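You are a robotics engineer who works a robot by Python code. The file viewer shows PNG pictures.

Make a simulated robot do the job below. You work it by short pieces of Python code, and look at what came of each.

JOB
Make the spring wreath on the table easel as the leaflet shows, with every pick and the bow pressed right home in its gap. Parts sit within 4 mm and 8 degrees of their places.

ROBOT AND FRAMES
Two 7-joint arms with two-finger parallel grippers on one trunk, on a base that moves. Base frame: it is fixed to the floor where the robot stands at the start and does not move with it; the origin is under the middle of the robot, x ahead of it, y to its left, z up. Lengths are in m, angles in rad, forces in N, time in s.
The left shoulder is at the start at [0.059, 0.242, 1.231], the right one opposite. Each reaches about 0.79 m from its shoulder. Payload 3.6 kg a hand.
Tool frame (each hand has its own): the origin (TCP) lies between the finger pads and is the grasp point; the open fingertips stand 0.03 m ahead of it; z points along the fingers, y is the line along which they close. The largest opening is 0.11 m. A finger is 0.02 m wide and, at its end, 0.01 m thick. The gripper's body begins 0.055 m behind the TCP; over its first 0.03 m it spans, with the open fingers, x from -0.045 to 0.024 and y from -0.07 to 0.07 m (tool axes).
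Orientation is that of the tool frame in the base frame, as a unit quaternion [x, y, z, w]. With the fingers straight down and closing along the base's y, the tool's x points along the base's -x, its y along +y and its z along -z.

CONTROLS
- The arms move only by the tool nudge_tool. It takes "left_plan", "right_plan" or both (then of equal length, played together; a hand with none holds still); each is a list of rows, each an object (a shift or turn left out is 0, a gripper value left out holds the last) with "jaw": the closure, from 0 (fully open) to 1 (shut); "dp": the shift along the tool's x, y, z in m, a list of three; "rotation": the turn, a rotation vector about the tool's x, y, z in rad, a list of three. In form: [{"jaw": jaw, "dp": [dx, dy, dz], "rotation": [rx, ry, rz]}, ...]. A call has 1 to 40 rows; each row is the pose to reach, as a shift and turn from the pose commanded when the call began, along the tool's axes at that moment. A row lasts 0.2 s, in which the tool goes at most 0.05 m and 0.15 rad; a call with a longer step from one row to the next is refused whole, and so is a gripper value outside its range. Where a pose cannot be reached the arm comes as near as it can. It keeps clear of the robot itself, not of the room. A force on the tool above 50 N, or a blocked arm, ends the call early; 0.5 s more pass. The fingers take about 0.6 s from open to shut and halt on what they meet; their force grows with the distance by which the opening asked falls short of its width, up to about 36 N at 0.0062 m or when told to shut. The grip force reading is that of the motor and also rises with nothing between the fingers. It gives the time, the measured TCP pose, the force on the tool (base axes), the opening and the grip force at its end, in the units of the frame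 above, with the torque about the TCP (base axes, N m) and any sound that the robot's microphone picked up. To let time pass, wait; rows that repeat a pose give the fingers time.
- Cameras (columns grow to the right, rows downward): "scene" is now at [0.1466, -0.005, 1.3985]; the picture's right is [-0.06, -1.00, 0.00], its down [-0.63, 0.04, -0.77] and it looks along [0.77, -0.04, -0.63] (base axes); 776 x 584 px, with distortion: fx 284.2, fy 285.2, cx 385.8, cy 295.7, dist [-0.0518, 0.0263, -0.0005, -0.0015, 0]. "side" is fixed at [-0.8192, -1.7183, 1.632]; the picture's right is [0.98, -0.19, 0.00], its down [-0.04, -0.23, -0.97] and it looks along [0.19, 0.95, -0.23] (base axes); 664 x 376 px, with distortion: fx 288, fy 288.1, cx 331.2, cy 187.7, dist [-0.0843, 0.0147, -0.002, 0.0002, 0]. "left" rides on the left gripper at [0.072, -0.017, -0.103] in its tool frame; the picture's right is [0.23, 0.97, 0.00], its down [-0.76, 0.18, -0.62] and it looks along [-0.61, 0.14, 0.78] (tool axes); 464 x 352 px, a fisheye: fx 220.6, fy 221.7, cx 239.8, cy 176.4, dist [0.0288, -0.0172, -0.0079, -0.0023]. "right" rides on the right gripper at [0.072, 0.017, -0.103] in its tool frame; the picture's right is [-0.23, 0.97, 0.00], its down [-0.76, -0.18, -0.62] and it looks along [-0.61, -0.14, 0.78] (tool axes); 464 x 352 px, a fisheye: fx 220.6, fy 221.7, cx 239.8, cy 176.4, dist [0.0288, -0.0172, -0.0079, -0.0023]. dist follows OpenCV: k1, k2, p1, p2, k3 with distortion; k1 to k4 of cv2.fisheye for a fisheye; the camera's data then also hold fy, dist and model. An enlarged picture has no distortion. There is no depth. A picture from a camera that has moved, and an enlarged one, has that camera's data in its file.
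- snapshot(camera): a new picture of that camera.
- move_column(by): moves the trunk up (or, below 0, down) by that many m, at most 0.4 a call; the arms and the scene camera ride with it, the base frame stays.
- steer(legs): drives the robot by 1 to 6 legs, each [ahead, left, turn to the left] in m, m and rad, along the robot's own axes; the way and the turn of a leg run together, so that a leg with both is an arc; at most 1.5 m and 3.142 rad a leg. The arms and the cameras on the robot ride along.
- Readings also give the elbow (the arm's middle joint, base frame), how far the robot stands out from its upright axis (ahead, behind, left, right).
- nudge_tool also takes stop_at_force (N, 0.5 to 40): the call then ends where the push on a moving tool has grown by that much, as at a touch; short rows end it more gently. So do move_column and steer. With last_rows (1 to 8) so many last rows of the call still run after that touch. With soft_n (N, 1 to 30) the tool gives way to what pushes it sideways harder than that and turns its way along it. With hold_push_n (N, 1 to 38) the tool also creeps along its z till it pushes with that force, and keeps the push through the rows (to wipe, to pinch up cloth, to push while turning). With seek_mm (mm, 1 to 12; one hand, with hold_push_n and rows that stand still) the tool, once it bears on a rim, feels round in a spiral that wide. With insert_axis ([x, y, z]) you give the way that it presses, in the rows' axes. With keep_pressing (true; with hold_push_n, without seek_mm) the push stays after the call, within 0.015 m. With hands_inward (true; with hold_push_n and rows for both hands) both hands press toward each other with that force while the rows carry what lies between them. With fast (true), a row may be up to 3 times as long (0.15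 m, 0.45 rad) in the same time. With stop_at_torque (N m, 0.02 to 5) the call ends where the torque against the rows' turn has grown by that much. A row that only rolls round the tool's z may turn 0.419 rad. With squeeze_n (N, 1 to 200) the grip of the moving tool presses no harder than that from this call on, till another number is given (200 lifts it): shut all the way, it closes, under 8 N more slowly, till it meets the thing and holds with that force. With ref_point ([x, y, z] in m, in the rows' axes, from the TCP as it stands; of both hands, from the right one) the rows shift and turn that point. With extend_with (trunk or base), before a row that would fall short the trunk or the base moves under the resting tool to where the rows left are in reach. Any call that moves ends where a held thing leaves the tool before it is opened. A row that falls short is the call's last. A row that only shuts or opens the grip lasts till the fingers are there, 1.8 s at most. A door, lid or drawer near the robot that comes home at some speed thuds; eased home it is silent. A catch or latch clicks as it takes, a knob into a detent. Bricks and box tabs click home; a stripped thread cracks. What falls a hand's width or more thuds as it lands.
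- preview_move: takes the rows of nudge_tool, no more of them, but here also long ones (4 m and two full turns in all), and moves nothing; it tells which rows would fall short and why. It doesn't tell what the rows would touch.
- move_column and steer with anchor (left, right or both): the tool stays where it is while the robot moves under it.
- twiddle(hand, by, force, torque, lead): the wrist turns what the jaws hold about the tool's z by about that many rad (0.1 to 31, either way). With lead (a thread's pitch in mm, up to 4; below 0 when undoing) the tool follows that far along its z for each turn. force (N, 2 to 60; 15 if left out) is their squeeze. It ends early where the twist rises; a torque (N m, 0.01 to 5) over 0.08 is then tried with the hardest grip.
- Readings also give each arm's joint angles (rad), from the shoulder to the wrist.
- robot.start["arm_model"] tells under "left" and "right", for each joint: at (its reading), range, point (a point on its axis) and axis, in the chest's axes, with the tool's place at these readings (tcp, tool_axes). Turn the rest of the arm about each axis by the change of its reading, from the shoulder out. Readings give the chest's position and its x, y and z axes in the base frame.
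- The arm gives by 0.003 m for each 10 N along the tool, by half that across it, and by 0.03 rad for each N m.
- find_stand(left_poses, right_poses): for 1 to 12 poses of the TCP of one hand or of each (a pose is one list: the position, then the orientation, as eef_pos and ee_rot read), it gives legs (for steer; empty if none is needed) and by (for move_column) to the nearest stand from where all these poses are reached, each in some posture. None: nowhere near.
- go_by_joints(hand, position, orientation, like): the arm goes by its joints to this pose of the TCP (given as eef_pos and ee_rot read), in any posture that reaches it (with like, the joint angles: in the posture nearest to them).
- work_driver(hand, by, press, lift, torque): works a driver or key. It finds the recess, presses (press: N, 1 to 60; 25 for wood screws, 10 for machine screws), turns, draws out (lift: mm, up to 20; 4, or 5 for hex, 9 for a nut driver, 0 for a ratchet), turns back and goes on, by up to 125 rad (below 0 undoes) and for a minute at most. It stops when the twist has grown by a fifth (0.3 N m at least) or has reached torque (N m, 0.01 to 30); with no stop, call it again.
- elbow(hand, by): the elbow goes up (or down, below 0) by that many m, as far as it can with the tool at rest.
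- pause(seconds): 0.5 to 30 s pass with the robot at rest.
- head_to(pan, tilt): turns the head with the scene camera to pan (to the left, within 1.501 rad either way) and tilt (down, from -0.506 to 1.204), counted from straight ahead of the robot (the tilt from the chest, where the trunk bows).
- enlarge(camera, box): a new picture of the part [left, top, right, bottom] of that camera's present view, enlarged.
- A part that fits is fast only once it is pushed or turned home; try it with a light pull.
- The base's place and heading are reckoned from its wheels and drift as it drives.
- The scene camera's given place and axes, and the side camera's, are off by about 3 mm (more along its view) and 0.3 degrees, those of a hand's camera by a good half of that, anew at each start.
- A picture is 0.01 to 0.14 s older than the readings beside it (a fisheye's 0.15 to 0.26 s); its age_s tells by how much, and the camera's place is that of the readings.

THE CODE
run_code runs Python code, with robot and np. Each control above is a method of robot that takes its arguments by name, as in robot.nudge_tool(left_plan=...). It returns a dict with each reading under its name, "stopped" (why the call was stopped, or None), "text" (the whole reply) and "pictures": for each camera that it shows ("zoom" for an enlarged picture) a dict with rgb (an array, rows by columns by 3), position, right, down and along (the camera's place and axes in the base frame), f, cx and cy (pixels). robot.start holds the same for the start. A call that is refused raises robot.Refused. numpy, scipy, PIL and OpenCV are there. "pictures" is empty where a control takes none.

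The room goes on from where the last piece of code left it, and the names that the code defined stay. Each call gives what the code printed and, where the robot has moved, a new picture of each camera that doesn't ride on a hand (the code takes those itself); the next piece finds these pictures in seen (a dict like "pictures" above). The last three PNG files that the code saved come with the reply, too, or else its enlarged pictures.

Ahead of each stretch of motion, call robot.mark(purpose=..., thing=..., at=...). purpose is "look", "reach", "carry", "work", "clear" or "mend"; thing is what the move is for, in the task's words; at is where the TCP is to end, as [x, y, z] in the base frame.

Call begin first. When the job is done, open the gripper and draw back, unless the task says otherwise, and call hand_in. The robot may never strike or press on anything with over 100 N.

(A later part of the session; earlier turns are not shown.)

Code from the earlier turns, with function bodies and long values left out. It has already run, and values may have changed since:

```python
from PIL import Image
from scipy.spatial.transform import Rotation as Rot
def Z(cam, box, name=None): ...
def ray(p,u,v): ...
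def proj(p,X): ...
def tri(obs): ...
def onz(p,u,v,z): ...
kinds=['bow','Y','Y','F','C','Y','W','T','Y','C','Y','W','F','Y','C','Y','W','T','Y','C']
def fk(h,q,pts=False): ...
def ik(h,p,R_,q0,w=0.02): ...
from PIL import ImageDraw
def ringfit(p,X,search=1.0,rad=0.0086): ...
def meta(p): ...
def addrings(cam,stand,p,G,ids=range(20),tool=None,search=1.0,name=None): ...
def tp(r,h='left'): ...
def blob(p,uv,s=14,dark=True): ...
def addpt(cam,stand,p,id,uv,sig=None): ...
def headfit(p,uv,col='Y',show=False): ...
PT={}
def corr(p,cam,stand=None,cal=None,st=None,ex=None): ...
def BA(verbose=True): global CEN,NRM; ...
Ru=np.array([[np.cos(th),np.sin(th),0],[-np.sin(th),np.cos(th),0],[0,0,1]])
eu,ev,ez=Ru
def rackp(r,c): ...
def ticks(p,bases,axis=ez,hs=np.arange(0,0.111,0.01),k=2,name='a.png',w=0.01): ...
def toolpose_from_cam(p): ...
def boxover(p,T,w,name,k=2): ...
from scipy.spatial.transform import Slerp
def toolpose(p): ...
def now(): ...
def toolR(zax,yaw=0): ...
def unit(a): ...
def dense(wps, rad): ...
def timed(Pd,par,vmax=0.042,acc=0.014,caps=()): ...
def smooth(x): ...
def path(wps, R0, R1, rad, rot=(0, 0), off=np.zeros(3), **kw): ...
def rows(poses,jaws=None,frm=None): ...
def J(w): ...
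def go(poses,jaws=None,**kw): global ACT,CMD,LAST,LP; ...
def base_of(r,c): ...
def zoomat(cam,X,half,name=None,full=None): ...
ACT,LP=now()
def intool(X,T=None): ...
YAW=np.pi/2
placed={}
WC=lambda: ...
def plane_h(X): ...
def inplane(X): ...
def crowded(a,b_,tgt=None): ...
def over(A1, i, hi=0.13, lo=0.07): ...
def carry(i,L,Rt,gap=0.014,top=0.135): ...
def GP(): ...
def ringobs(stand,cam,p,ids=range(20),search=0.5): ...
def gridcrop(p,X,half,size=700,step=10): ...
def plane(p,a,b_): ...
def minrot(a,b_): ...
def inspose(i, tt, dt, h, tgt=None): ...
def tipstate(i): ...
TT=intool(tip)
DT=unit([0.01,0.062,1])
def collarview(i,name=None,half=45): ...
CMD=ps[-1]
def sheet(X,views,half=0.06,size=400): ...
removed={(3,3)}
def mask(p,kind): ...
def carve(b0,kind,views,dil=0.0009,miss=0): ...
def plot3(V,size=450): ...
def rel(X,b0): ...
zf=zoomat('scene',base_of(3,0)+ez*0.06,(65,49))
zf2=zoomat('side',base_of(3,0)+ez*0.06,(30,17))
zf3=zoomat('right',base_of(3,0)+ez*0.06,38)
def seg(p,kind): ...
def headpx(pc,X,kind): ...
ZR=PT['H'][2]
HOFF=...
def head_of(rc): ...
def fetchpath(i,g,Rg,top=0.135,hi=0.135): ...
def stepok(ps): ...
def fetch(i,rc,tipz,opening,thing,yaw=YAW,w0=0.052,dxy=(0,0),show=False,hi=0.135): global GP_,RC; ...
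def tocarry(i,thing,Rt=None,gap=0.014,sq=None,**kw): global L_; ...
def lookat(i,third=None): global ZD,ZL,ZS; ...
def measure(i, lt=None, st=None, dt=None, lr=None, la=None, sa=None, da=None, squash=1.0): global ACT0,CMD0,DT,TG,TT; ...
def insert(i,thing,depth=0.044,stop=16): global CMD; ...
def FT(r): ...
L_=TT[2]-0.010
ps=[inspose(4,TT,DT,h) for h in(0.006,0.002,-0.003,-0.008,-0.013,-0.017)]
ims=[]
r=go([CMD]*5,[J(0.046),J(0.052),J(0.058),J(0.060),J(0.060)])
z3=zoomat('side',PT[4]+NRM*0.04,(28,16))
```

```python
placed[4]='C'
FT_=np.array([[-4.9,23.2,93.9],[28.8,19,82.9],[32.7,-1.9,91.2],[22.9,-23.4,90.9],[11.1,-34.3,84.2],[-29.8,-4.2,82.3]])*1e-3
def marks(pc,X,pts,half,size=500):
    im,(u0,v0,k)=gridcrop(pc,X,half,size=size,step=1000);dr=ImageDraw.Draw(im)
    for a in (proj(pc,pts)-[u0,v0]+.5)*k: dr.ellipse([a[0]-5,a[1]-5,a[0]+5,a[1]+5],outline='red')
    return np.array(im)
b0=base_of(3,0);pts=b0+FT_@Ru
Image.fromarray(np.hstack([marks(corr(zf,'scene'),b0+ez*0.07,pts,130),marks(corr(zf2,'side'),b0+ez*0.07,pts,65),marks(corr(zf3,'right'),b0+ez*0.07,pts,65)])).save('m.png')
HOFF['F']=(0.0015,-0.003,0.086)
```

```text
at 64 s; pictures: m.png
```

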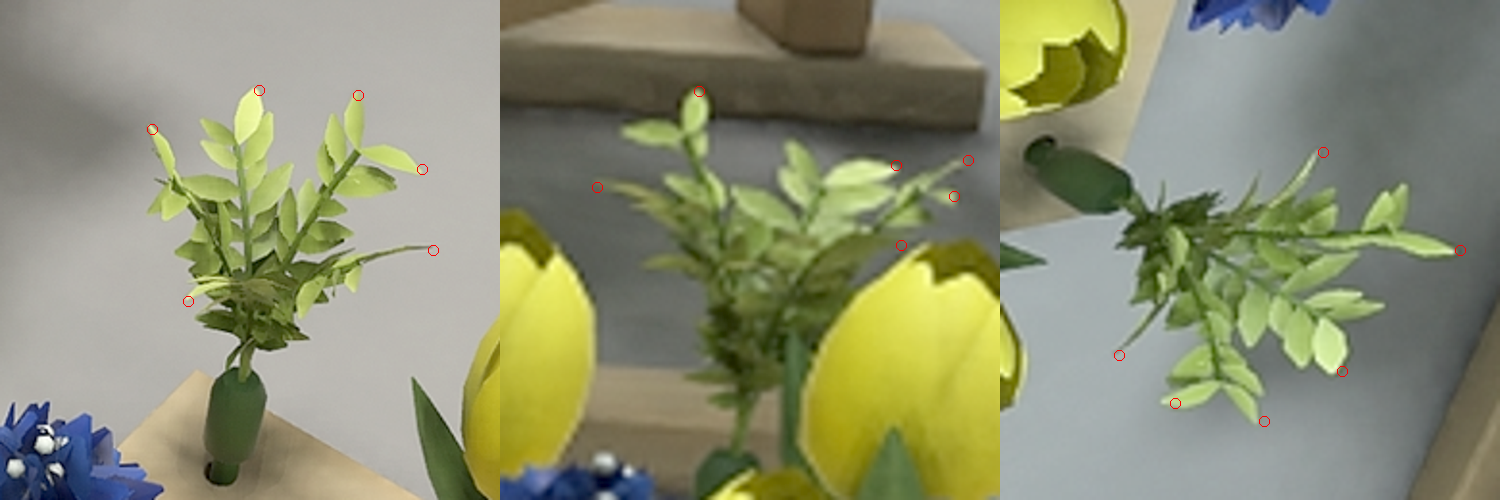

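```python
ok=fetch(4,(3,0),0.063,0.077,'fern',w0=0.060)
z1=zoomat('left',head_of(RC)-ez*0.02,90,full=LP,name='a.png')
if ok:
    r=go([CMD]*3,[1.0]*3,squeeze_n=8)
    z1=zoomat('left',head_of(RC)-ez*0.02,90,full=LP,name='b.png')
    z4=zoomat('side',head_of(RC)-ez*0.02,(30,17),name='c.png')
```

```text
t 67.3 rows 17 stopped None err [-1.5  1.8  0.9] [-2.8  2.3 -4.1] F [0.3, 0.4, 0.7] w 0.0773 0.1 q [1.316, 0.761, -1.337, 1.443, 1.901, -1.838, -0.326] ["left joints allow a turn about the tool's z of: [2.793, -3.491]"]
elbow [0.5183 0.4631 1.1573]
t 69.1 rows 3 stopped None err [-0.7  1.4  0.1] [ 1.7  2.4 -4.9] F [-1.0, 0.0, 0.3] w 0.0621 8.3 q [1.318, 0.759, -1.337, 1.442, 1.901, -1.84, -0.325] ["left joints allow a turn about the tool's z of: [2.793, -3.491]"]
at 69 s; pictures: scene, side, a.png, b.png, c.png
```

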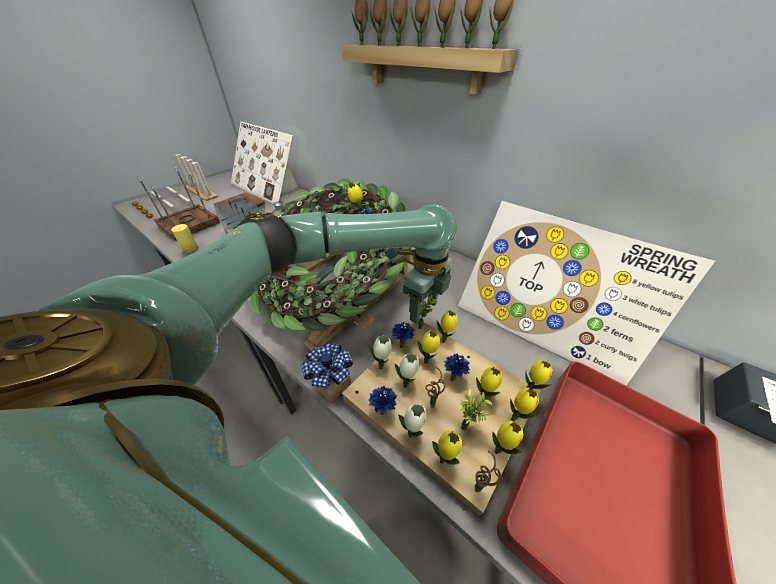

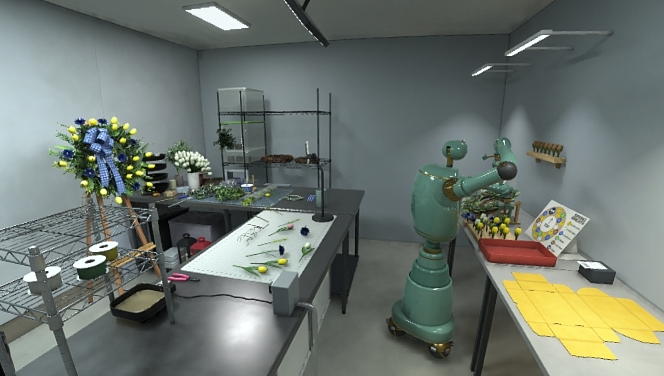

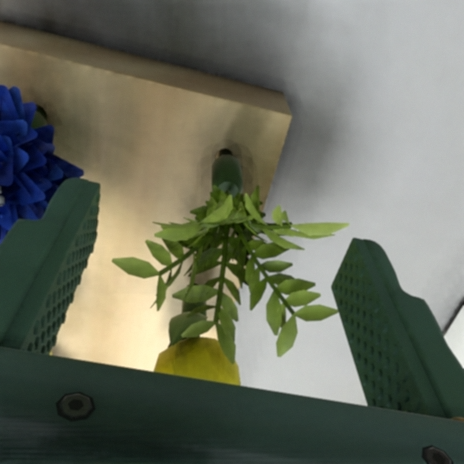

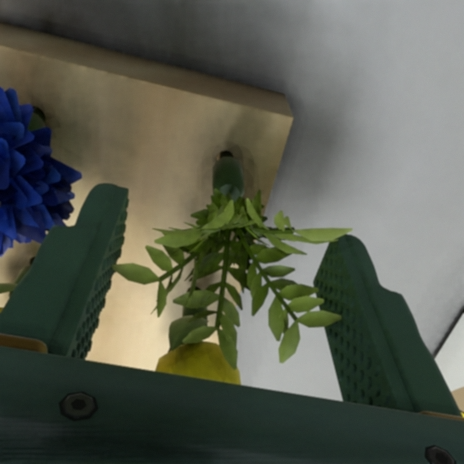

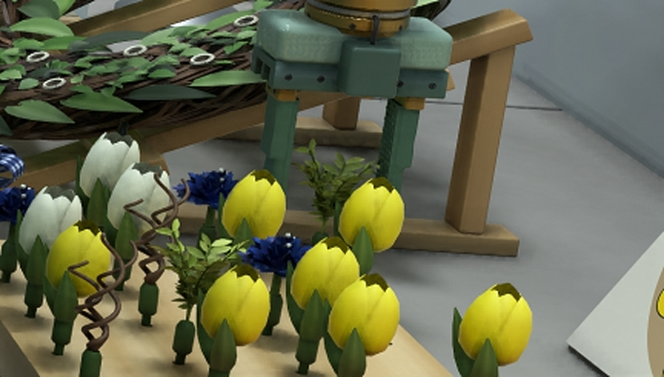

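```python
r=go([CMD]*3,[1.0]*3,squeeze_n=18);print(r['left_torque'])
z1=zoomat('left',head_of(RC)-ez*0.02,90,full=LP,name='b.png')
```

```text
t 69.8 rows 3 stopped None err [-1.2  1.5 -0. ] [ 1.2  3.  -5.3] F [-0.2, -0.7, -0.5] w 0.0621 17.3 q [1.318, 0.761, -1.337, 1.443, 1.902, -1.84, -0.325] ["left joints allow a turn about the tool's z of: [2.793, -3.491]"]
[0.0, -0.01, 0.0]
at 70 s; pictures: scene, side, b.png
```

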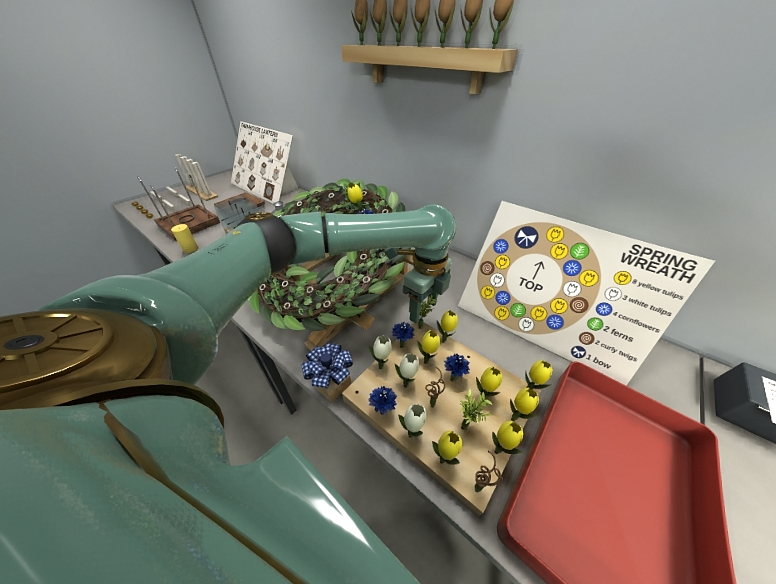

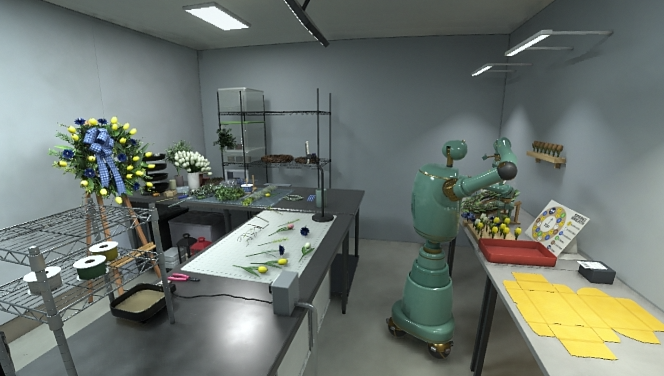

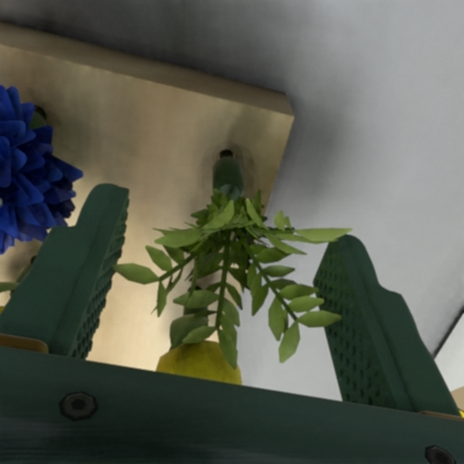

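```python
def tocarry(i,thing,Rt=None,gap=0.012,sq=None,**kw):
    global L_
    L_=ACT[0][2]-(ZR-0.028);Rt=toolR(-NRM,YAW) if Rt is None else Rt;ps=carry(i,L_,Rt,gap=gap,**kw);ps=ps+[ps[-1]]
    pv=robot.preview_move(left_plan=rows(ps))['text']
    if not pv.startswith('every'): print(pv,stepok(ps));return False
    robot.mark(purpose='carry',thing=thing,at=[float(x) for x in PT[i]+NRM*(L_-0.034)])
    r=go(ps,**({'squeeze_n':sq} if sq else {}));removed.add(RC);print('elbow',Ru@np.array(r['left_elbow']));return r['stopped'] is None
if tocarry(3,'fern'):
    lookat(3);Image.fromarray(ZS['rgb']).save('b.png')
```

```text
t 74.4 rows 21 stopped None err [-2.1  1.7  0.4] [ 1.3  2.6 -3.3] F [0.5, 0.7, -0.6] w 0.0621 16.9 q [1.597, 0.991, -1.038, 1.124, 1.89, -1.885, -0.897] ["left joints allow a turn about the tool's z of: [2.094, -4.014]"]
elbow [0.4823 0.5149 1.2367]
expected tip [[231.4725 253.1106]] [[409.7757 345.5624]] [[342.8827 217.8368]] ring [[239.4569 241.7969]] [[423.2755 364.5799]] [[350.6767 230.7008]]
at 74 s; pictures: scene, side, a.png, b.png
```

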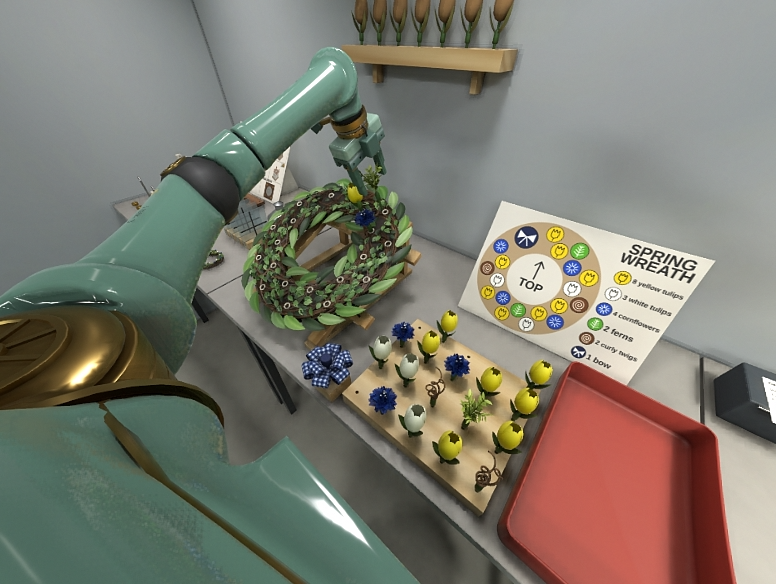

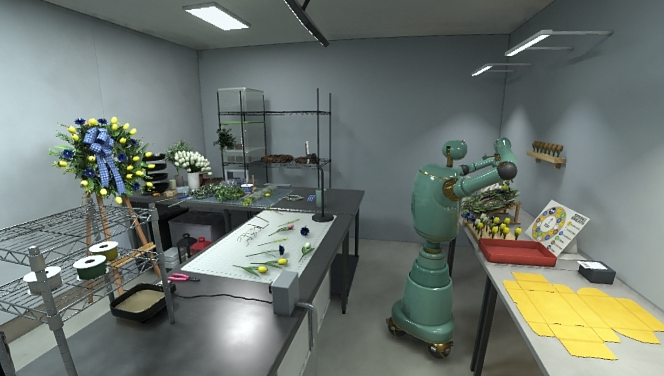

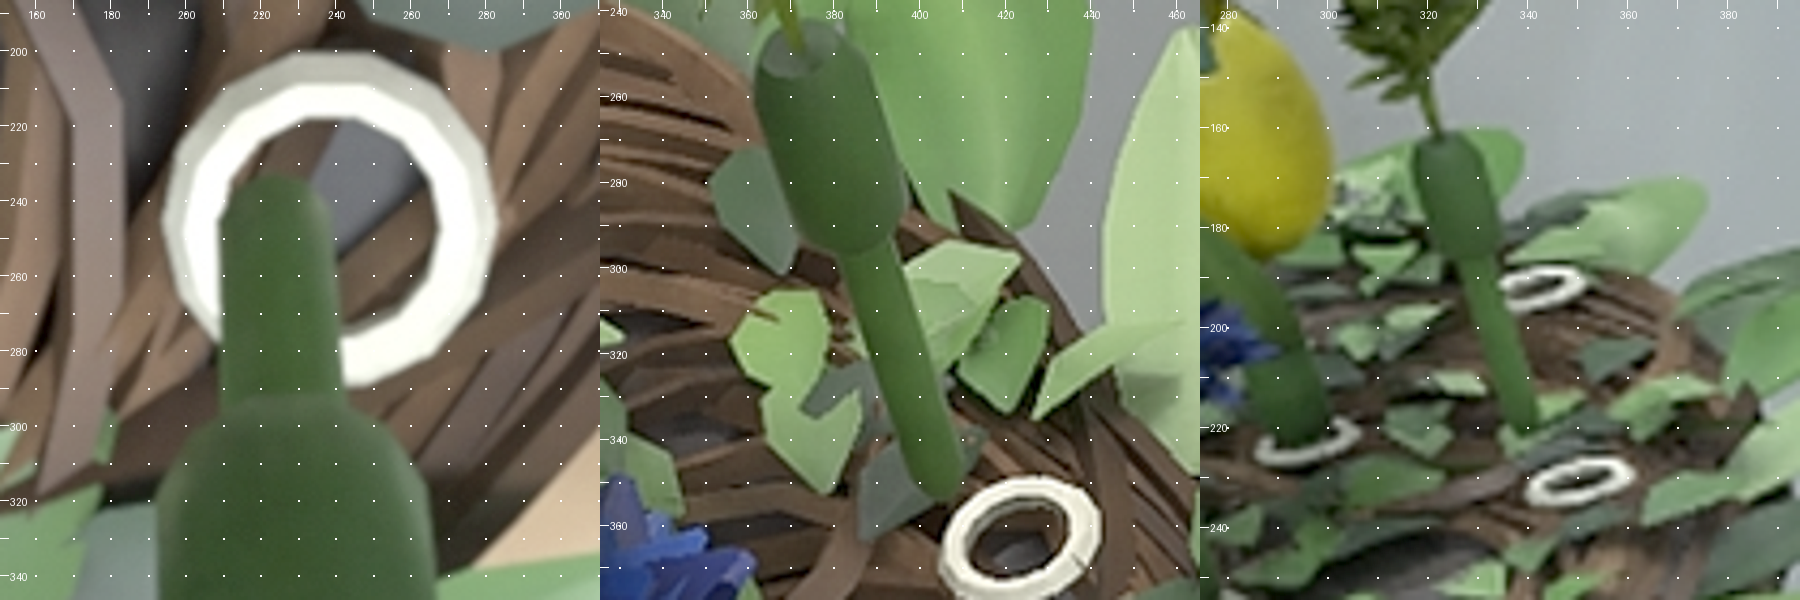

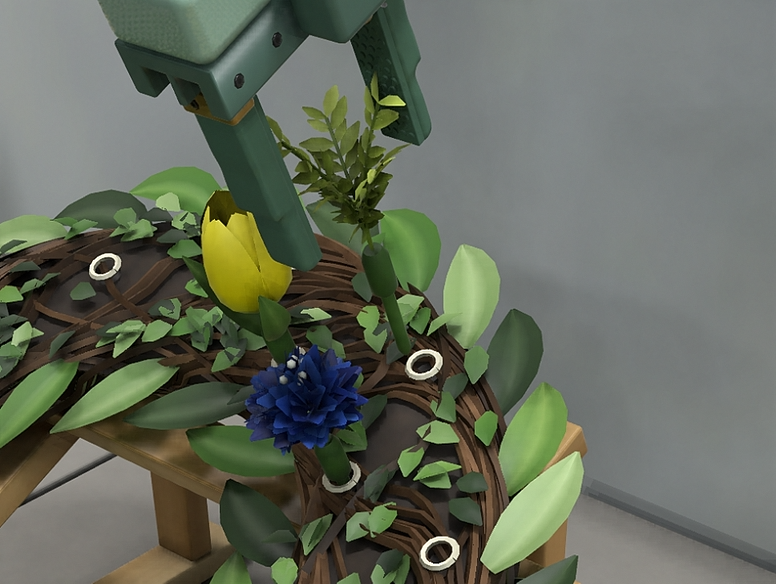

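```python
measure(3,lt=(224,242),st=(405.5,352),dt=(339.5,222),lr=(238.5,244.5),la=(229,330),sa=(372,249),da=(323,163))
r=insert(3,'fern',depth=0.041,stop=16);print(FT(r))
collarview(3,'a.png');z1=zoomat('left',PT[3]+NRM*0.04,70,full=LP,name='b.png')
```

```text
ring shift px [-0.9569  2.7031]
tip [  1.5  -2.  123.5] lean [ 0.008 -0.031] L 121.0 res [ 1.   0.1 -0.3 -0.9 -0.5  0.1  0.5 -0.2 -0.1  1.2 -1.3  0.2]
tip to ring [  3.3  -4.  -10.6]
t 77.2 rows 12 stopped None err [-4.5 -0.6  6.9] [8.4 3.  0.1] F [-3.4, 3.1, 13.0] w 0.0619 16.8 q [1.504, 0.96, -1.023, 1.082, 1.785, -1.721, -0.986] ["left joints allow a turn about the tool's z of: [1.92, -4.014]", 'heard: snap']
state [-1.4  0.4 34.1] push 13.7
(array([  1.5,   1.3, -13.7]), array([0.29, 0.05, 0.05]))
at 77 s; pictures: scene, side, a.png, b.png
```

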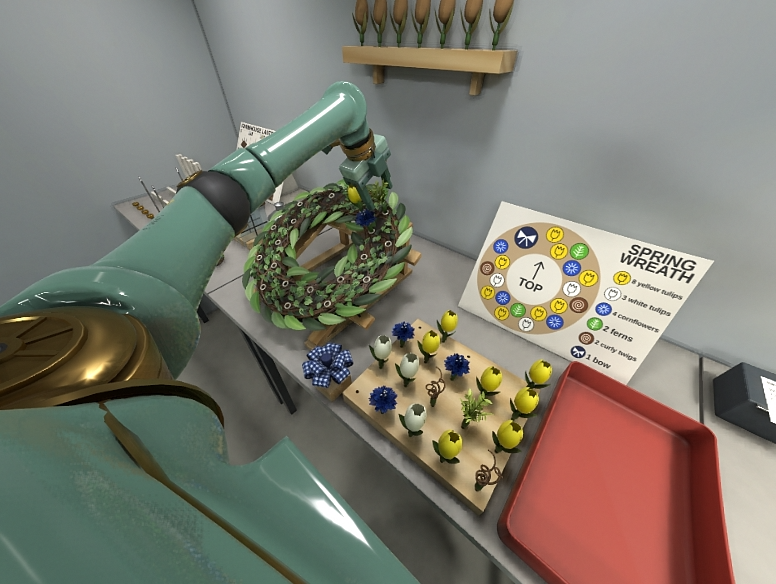

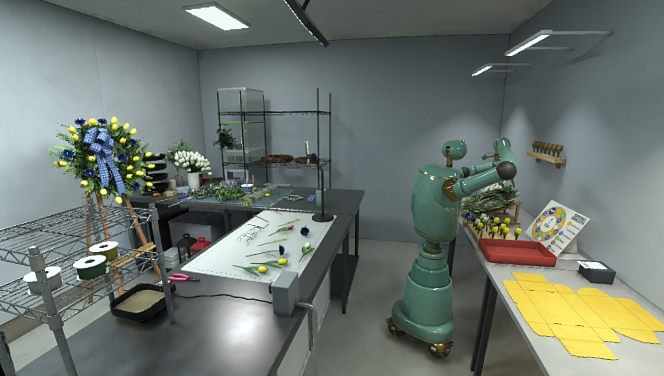

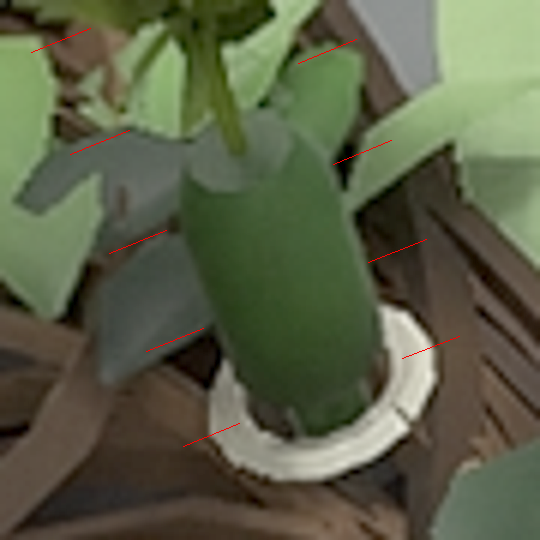

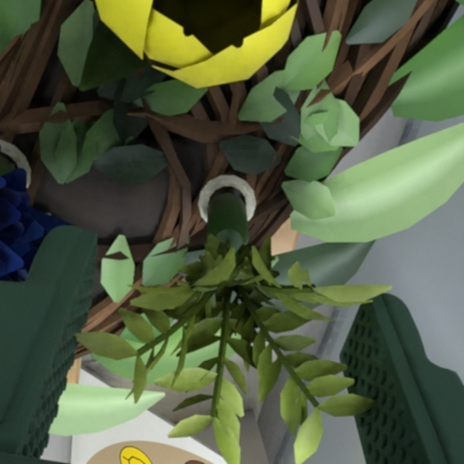

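```python
def release(i,thing,w,ease=0.0365):
    p_=inspose(i,TT,DT,-ease);robot.mark(purpose='clear',thing=thing,at=[float(x) for x in p_[0]+NRM*0.08])
    r=go([p_,p_],[None,J(w)]);placed[i]=kinds[i];return r
def grip(sq,n=2): return go([CMD]*n,[1.0]*n,squeeze_n=sq)
r=release(3,'fern',0.071);collarview(3,'col.png')
if 'pop' not in r['text'] and fetch(3,(3,4),0.054,0.052,'yellow tulip',w0=0.071):
    r=grip(20);z1=zoomat('left',head_of(RC)-ez*0.02,75,full=LP,name='b.png')
    if 0.030<r['left_gripper_width']<0.040 and tocarry(5,'yellow tulip'): lookat(5)
```

```text
t 77.9 rows 2 stopped None err [-0.8  0.6  4. ] [ 0.2  1.6 -1.9] F [-0.4, -0.3, 6.8] w 0.0706 0.1 q [1.508, 0.963, -1.019, 1.086, 1.794, -1.724, -0.984] ["left joints allow a turn about the tool's z of: [1.92, -4.014]"]
t 82.4 rows 21 stopped None err [-2.8 -1.2  1.1] [0.4 1.4 1.7] F [-0.5, 0.6, 0.8] w 0.0518 0.2 q [1.391, 0.072, -1.471, 1.068, 1.855, -1.815, 0.005] ["left joints allow a turn about the tool's z of: [2.967, -3.491]"]
elbow [0.5884 0.2617 1.1528]
t 84.1 rows 2 stopped None err [-1.  -0.1  2.1] [ 1.3 -0.6  1.7] F [-1.5, 1.0, 0.4] w 0.0349 21.5 q [1.391, 0.073, -1.471, 1.072, 1.855, -1.817, 0.007] ["left joints allow a turn about the tool's z of: [2.967, -3.491]"]
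t 88.8 rows 23 stopped None err [-1.8 -0.   1.6] [ 1.9  1.5 -3.2] F [0.3, 0.4, -0.3] w 0.0334 20.1 q [1.503, 1.225, -1.147, 1.71, 1.909, -1.768, -0.56] ["left joints allow a turn about the tool's z of: [2.443, -3.491]"]
elbow [0.4232 0.5548 1.225 ]
expected tip [[231.6594 253.3252]] [[412.6252 342.8877]] [[343.9472 223.4625]] ring [[237.4078 229.4124]] [[423.0813 362.0039]] [[350.5187 237.5576]]
at 89 s; pictures: scene, side, col.png, b.png, a.png
```

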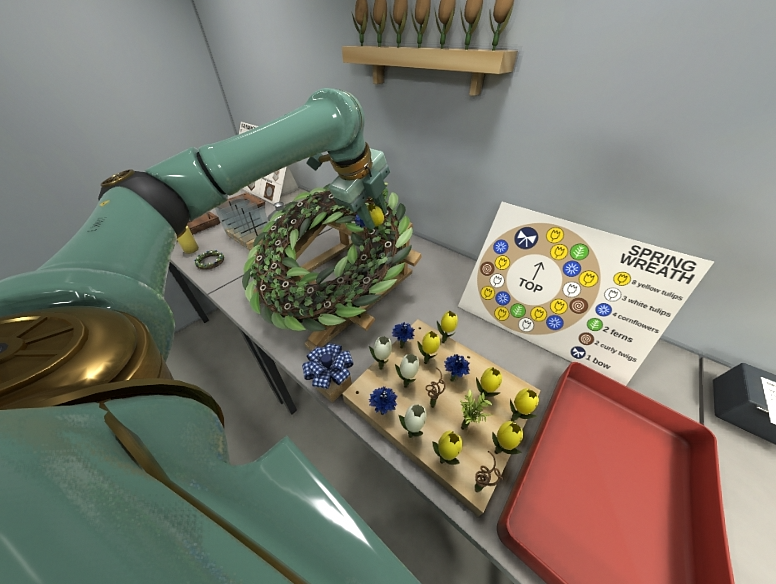

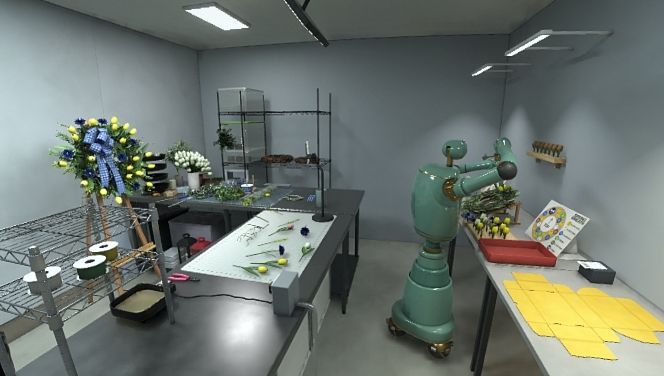

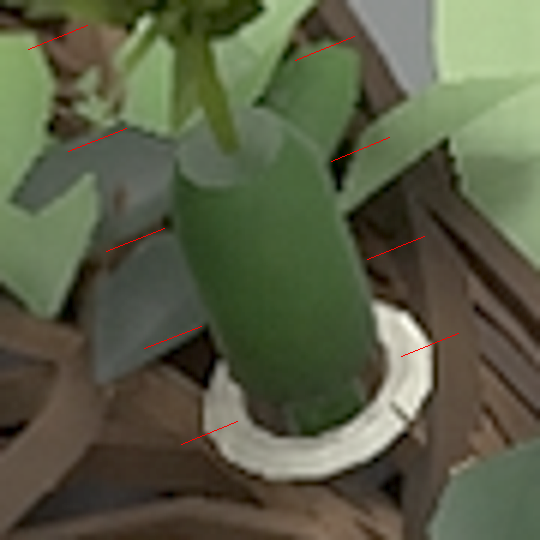

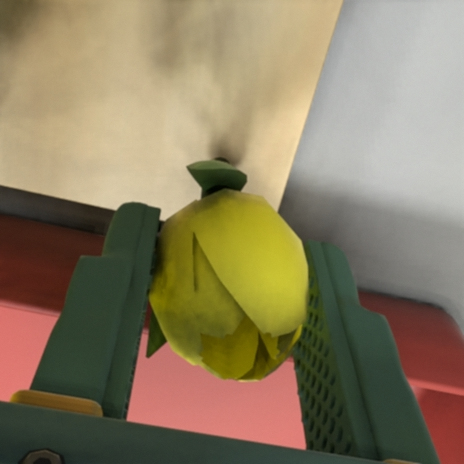

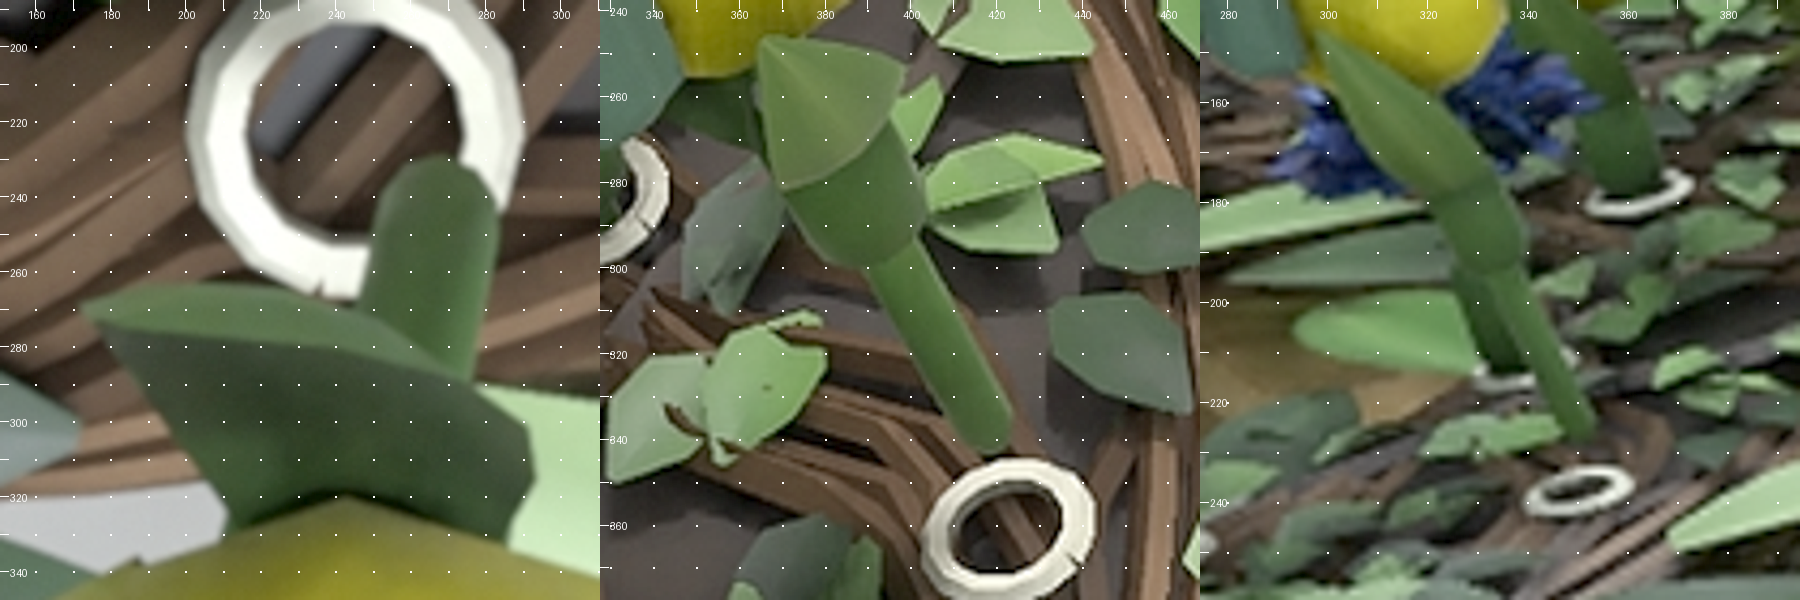

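```python
measure(5,lt=(268,238),st=(419,340),dt=(351,225.5),lr=(245,222),la=(262,280),sa=(385,279),da=(329,181))
r=insert(5,'yellow tulip',depth=0.042,stop=18);print(FT(r))
collarview(5,'col.png')
```

```text
ring shift px [ 7.5922 -7.4124]
tip [  1.4   4.9 118.3] lean [-0.063  0.072] L 114.1 res [ 1.6 -0.6  0.7 -0.6 -0.4  0.4  0.7 -0.9 -0.3 -0.2 -0.1  1.2]
tip to ring [  1.4   3.8 -10.1]
t 91.5 rows 12 stopped stopped in row 11 (left hand): the force on the tool changed by as much as was asked; the commanded pose now lies on the row's line, as far along as the tool got err [-9.5  0.  18.2] [ 3.   2.4 -1.4] F [2.0, 0.9, -4.3] w 0.0334 20.3 q [1.487, 1.122, -1.189, 1.627, 1.855, -1.824, -0.511] ["left joints allow a turn about the tool's z of: [2.443, -3.491]", "stopped in row 11 (left hand): the force on the tool changed by as much as was asked; the commanded pose now lies on the row's line, as far along as the tool got"]
state [ 0.2 -0.4 23.7] push -4.5
(array([ 1.6, -0.4,  4.5]), array([ 0.17, -0.05, -0.04]))
at 92 s; pictures: scene, side, col.png
```

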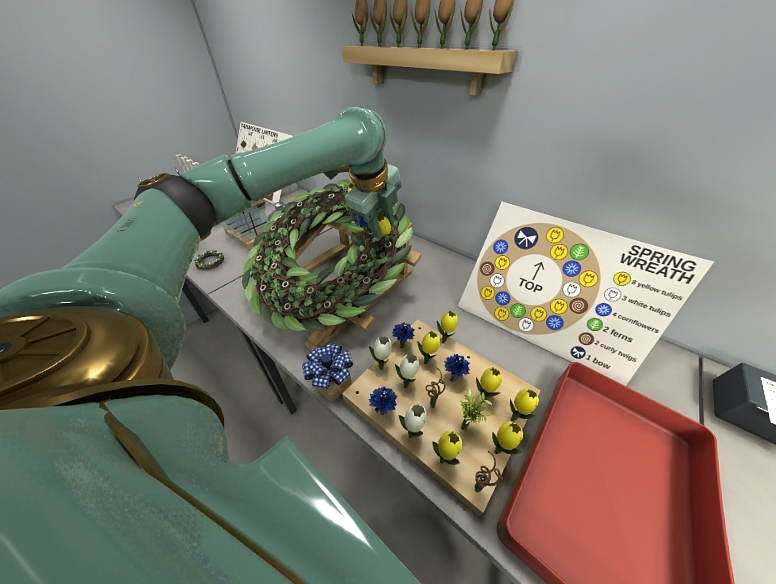

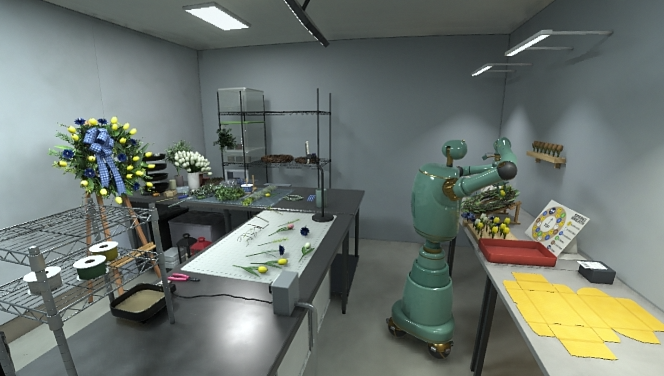

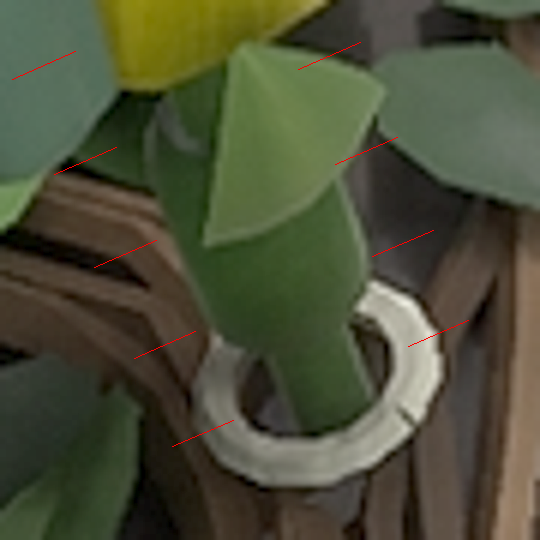

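```python
def moment(r):
    R_=ACT[1];F=R_.T@np.array(r['left_ft_force']);T=R_.T@np.array(r['left_torque']);dep=tipstate(I_)[2]/1000
    return np.round(F,1),np.round(T-np.cross(TT-DT*dep/2,F),2)
I_=5;print(moment(r))
robot.mark(purpose='mend',thing='yellow tulip',at=[float(x) for x in inspose(5,TT,DT,-0.034)[0]])
dep=tipstate(5)[2]/1000;mid=TT-DT*dep/2;DT=unit([-0.012,0.082,1]);TT=mid+DT*dep/2
p_=inspose(5,TT,DT,-dep-0.001);half=((CMD[0]+p_[0])/2,Slerp([0,1],Rot.from_matrix([CMD[1],p_[1]]))(0.5).as_matrix())
r=go([half,p_,p_]);print(tipstate(5),moment(r))
collarview(5,'col.png')
```

```text
(array([ 1.3, -0.1,  4.6]), array([ 0.14, -0.19, -0.01]))
t 92.3 rows 3 stopped None err [-1.7  1.3  2.2] [-0.2  1.2 -1.6] F [0.6, 1.0, -2.7] w 0.0334 20.4 q [1.478, 1.131, -1.168, 1.585, 1.902, -1.803, -0.578] ["left joints allow a turn about the tool's z of: [2.443, -3.665]"]
[ 1.2  0.4 24.2] (array([ 1.1, -0.8,  2.6]), array([ 0.05, -0.04,  0.04]))
at 92 s; pictures: scene, side, col.png
```

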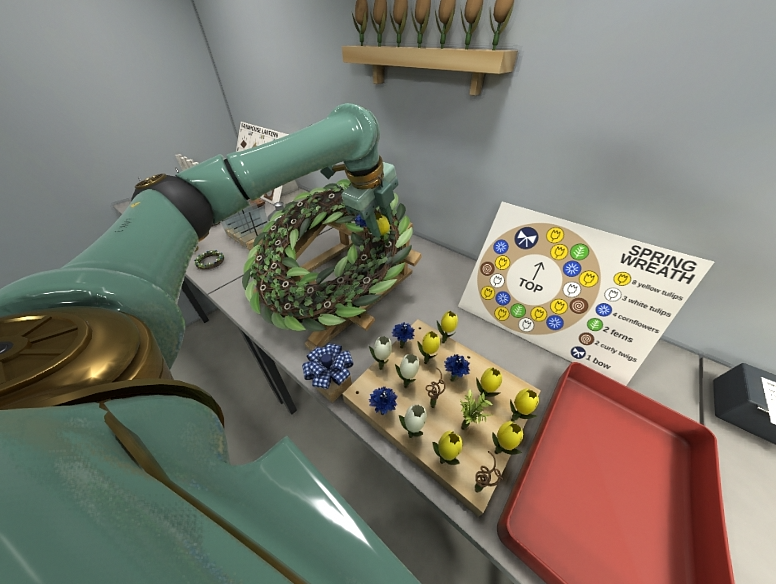

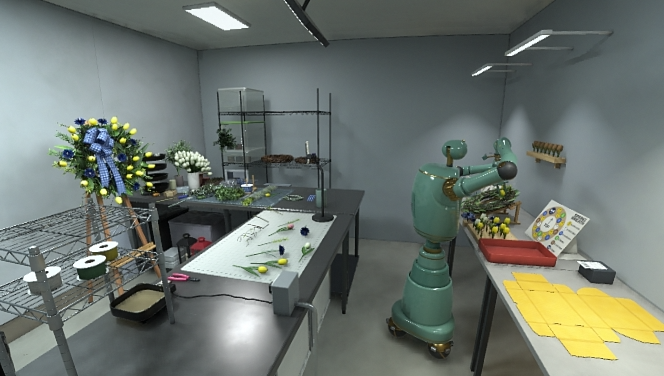

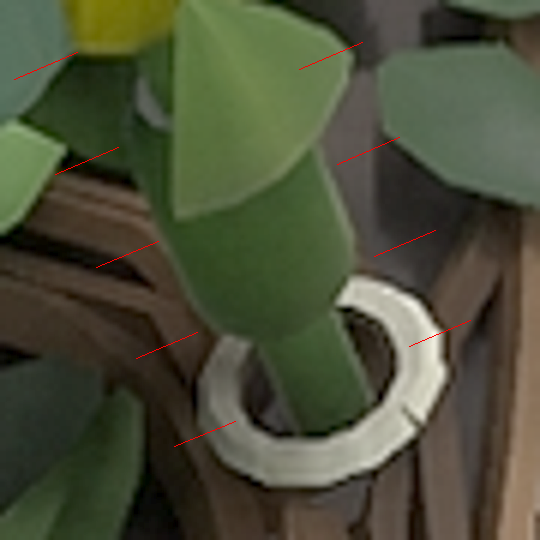

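```python
ACT0,CMD0=ACT,CMD;dep=tipstate(5)[2]/1000
ps=[inspose(5,TT,DT,-h) for h in np.arange(dep+0.004,0.0461,0.004)]
r=go(ps,stop_at_force=24);print(tipstate(5),moment(r))
if r['stopped']: CMD=inspose(5,TT,DT,-tipstate(5)[2]/1000)
collarview(5,'col.png')
```

```text
t 93.8 rows 5 stopped None err [-5.2  1.  13.9] [7.6 1.9 3.2] F [-7.1, 5.2, 14.9] w 0.0332 19.6 q [1.461, 1.108, -1.171, 1.56, 1.871, -1.784, -0.586] ["left joints allow a turn about the tool's z of: [2.443, -3.665]", 'heard: snap']
[ 0.7  1.5 32.1] (array([  2.2,  -3.2, -16.9]), array([-0.03, -0.05,  0.01]))
at 94 s; pictures: scene, side, col.png
```

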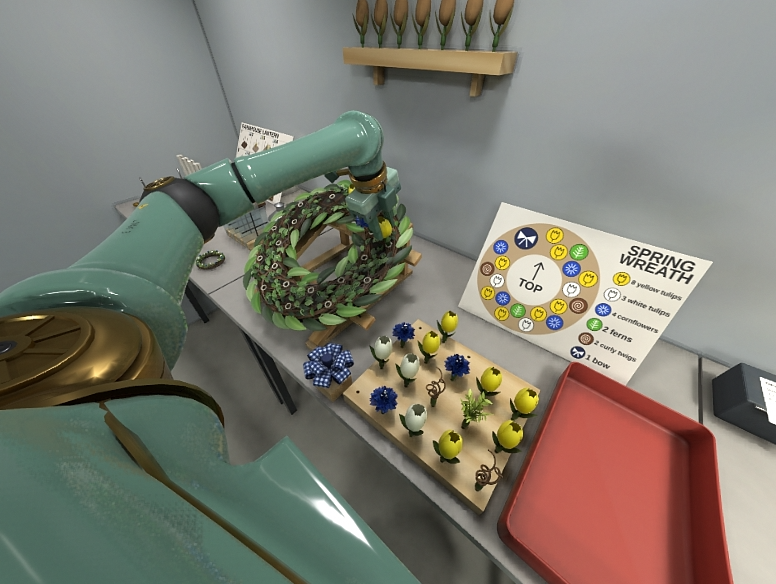

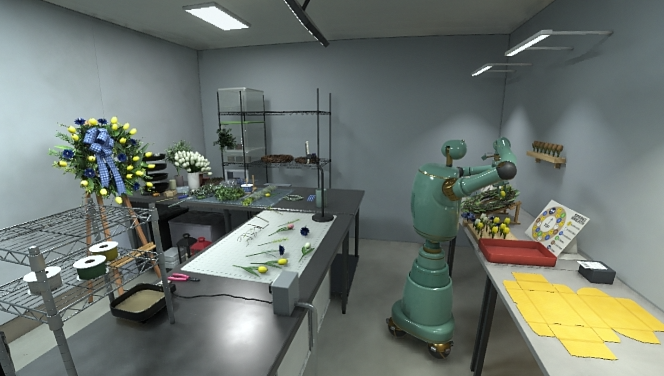

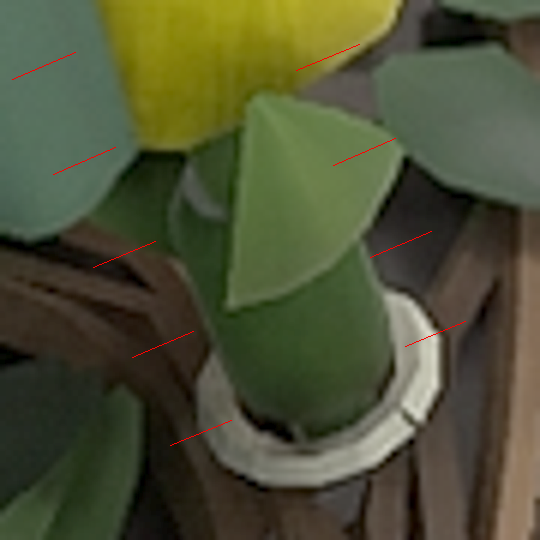

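```python
def release(i,thing,w):
    F=np.array(LAST['left_ft_force'])@NRM;p_=(CMD[0]+NRM*max(0,(F-5)/1.7)*1e-3,CMD[1])
    robot.mark(purpose='clear',thing=thing,at=[float(x) for x in p_[0]+NRM*0.08])
    r=go([p_,p_],[None,J(w)]) if F>6 else go([p_],[J(w)])
    placed[i]=kinds[i];return r
def fetch(i,rc,tipz,opening,thing,yaw=YAW,w0=0.052,dxy=(0,0),show=False,hi=0.135,lean=0.0):
    global RC,GP_
    h=head_of(rc)+eu*dxy[0]+ev*dxy[1];a=unit(ez+eu*lean);g=h+a*(ZR+tipz+0.03-h[2]);Rg=toolR(-a,yaw);ps=fetchpath(i,g,Rg,hi=hi);N=len(ps)
    if show: print(np.array([Ru@(p_+R_[:,2]*0.03) for p_,R_ in ps]))
    pv=robot.preview_move(left_plan=rows(ps))['text']
    if not pv.startswith('every'): print(pv,stepok(ps));return False
    robot.mark(purpose='reach',thing=thing,at=[float(x) for x in g]);RC=rc;GP_=g
    r=go(ps,[J(w0) if k<6 else J(opening) for k in range(N)]);print('elbow',Ru@np.array(r['left_elbow']));return r['stopped'] is None and 'pop' not in r['text']
def carry(i,off,Rt,gap=0.014,top=0.135):
    t0=CMD[0]+CMD[1]@off;A1=np.r_[t0[:2],ZR+top]
    w=[t0]+over(A1,i)+[PT[i]+NRM*gap]
    rad=[(0.09,0.08)]+[0.08]*(len(w)-4)+[(0.07,0.07)]
    return path(w,CMD[1],Rt,rad,rot=(0.11,0.07),off=off,caps=[(0,0.03,0.016),(-0.03,0,0.018)],vmax=0.040)
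def tocarry(i,thing,tt=(0,0),dt=(0,0),yaw=YAW,gap=0.012,sq=None,L=None,**kw):
    global L_,T0_,D0_
    L_=ACT[0][2]-(ZR-0.029) if L is None else L;T0_=np.array([tt[0]*1e-3,tt[1]*1e-3,L_]);D0_=unit([dt[0],dt[1],1])
    Rt=toolR(-NRM,yaw);Rt=minrot(Rt@D0_,-NRM)@Rt;ps=carry(i,T0_,Rt,gap=gap,**kw);ps=ps+[ps[-1]]
    pv=robot.preview_move(left_plan=rows(ps))['text']
    if not pv.startswith('every'): print(pv,stepok(ps));return False
    robot.mark(purpose='carry',thing=thing,at=[float(x) for x in PT[i]+NRM*(L_-0.034)])
    r=go(ps,**({'squeeze_n':sq} if sq else {}));removed.add(RC);print('elbow',Ru@np.array(r['left_elbow']));return r['stopped'] is None
def lookat(i):
    global ZL,ZS,ZD,I_
    I_=i;X=ACT[0]+ACT[1]@T0_
    ZL=corr(zoomat('left',X,38,full=LP),'left');ZS=corr(zoomat('scene',X+NRM*0.03,(65,49)),'scene');ZD=corr(zoomat('side',X+NRM*0.03,(35,20)),'side')
    a,_=gridcrop(ZL,X+NRM*0.008,80,size=600);b_,_=gridcrop(ZS,X+NRM*0.022,80,size=600);c_,_=gridcrop(ZD,X+NRM*0.022,60,size=600)
    Image.fromarray(np.hstack([np.array(a),np.array(b_),np.array(c_)])).save('a.png')
    print('expected tip',proj(ZL,X),proj(ZS,X),proj(ZD,X),'ring',proj(ZL,PT[i]),proj(ZS,PT[i]),proj(ZD,PT[i]))
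r=release(5,'yellow tulip',0.047);collarview(5,'col.png')
if 'pop' not in r['text'] and fetch(5,(1,0),0.056,0.055,'white tulip',w0=0.047,lean=0.05):
    r=grip(20);z1=zoomat('left',head_of(RC)-ez*0.02,75,full=LP,name='b.png')
    if 0.030<r['left_gripper_width']<0.043 and tocarry(6,'white tulip',tt=(1,3),dt=(0.005,0.06)): lookat(6)
```

```text
t 94.9 rows 2 stopped None err [-1.3 -0.5  3.1] [ 5.4  1.8 -0.7] F [0.4, -1.2, 0.1] w 0.047 0.0 q [1.457, 1.114, -1.171, 1.571, 1.871, -1.778, -0.586] ["left joints allow a turn about the tool's z of: [2.443, -3.665]"]
t 98.4 rows 16 stopped None err [-2.1  0.1  3. ] [-0.6 -0.4 -0.1] F [-0.2, -0.3, -0.1] w 0.0553 0.1 q [1.222, 1.084, -1.4, 2.066, 1.88, -1.799, -0.019] ["left joints allow a turn about the tool's z of: [2.967, -2.967]"]
elbow [0.445  0.5326 1.1674]
t 100.0 rows 2 stopped None err [-3.  -1.   3.5] [1.2 2.4 0.1] F [-2.3, 1.0, 0.0] w 0.0337 18.0 q [1.223, 1.082, -1.401, 2.066, 1.887, -1.806, -0.016] ["left joints allow a turn about the tool's z of: [2.967, -2.967]"]
t 104.0 rows 19 stopped None err [-1.9  1.   1.8] [-2.8  0.6 -3.8] F [-0.6, -0.9, 0.1] w 0.0334 19.6 q [1.504, 1.405, -1.211, 1.813, 1.983, -1.719, -0.637] ["left joints allow a turn about the tool's z of: [2.269, -3.665]"]
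elbow [0.3668 0.5721 1.237 ]
expected tip [[230.4171 250.5515]] [[415.2968 342.5243]] [[336.4314 217.8258]] ring [[238.355  230.1358]] [[429.2757 361.2333]] [[343.0965 232.1299]]
at 104 s; pictures: scene, side, col.png, b.png, a.png
```

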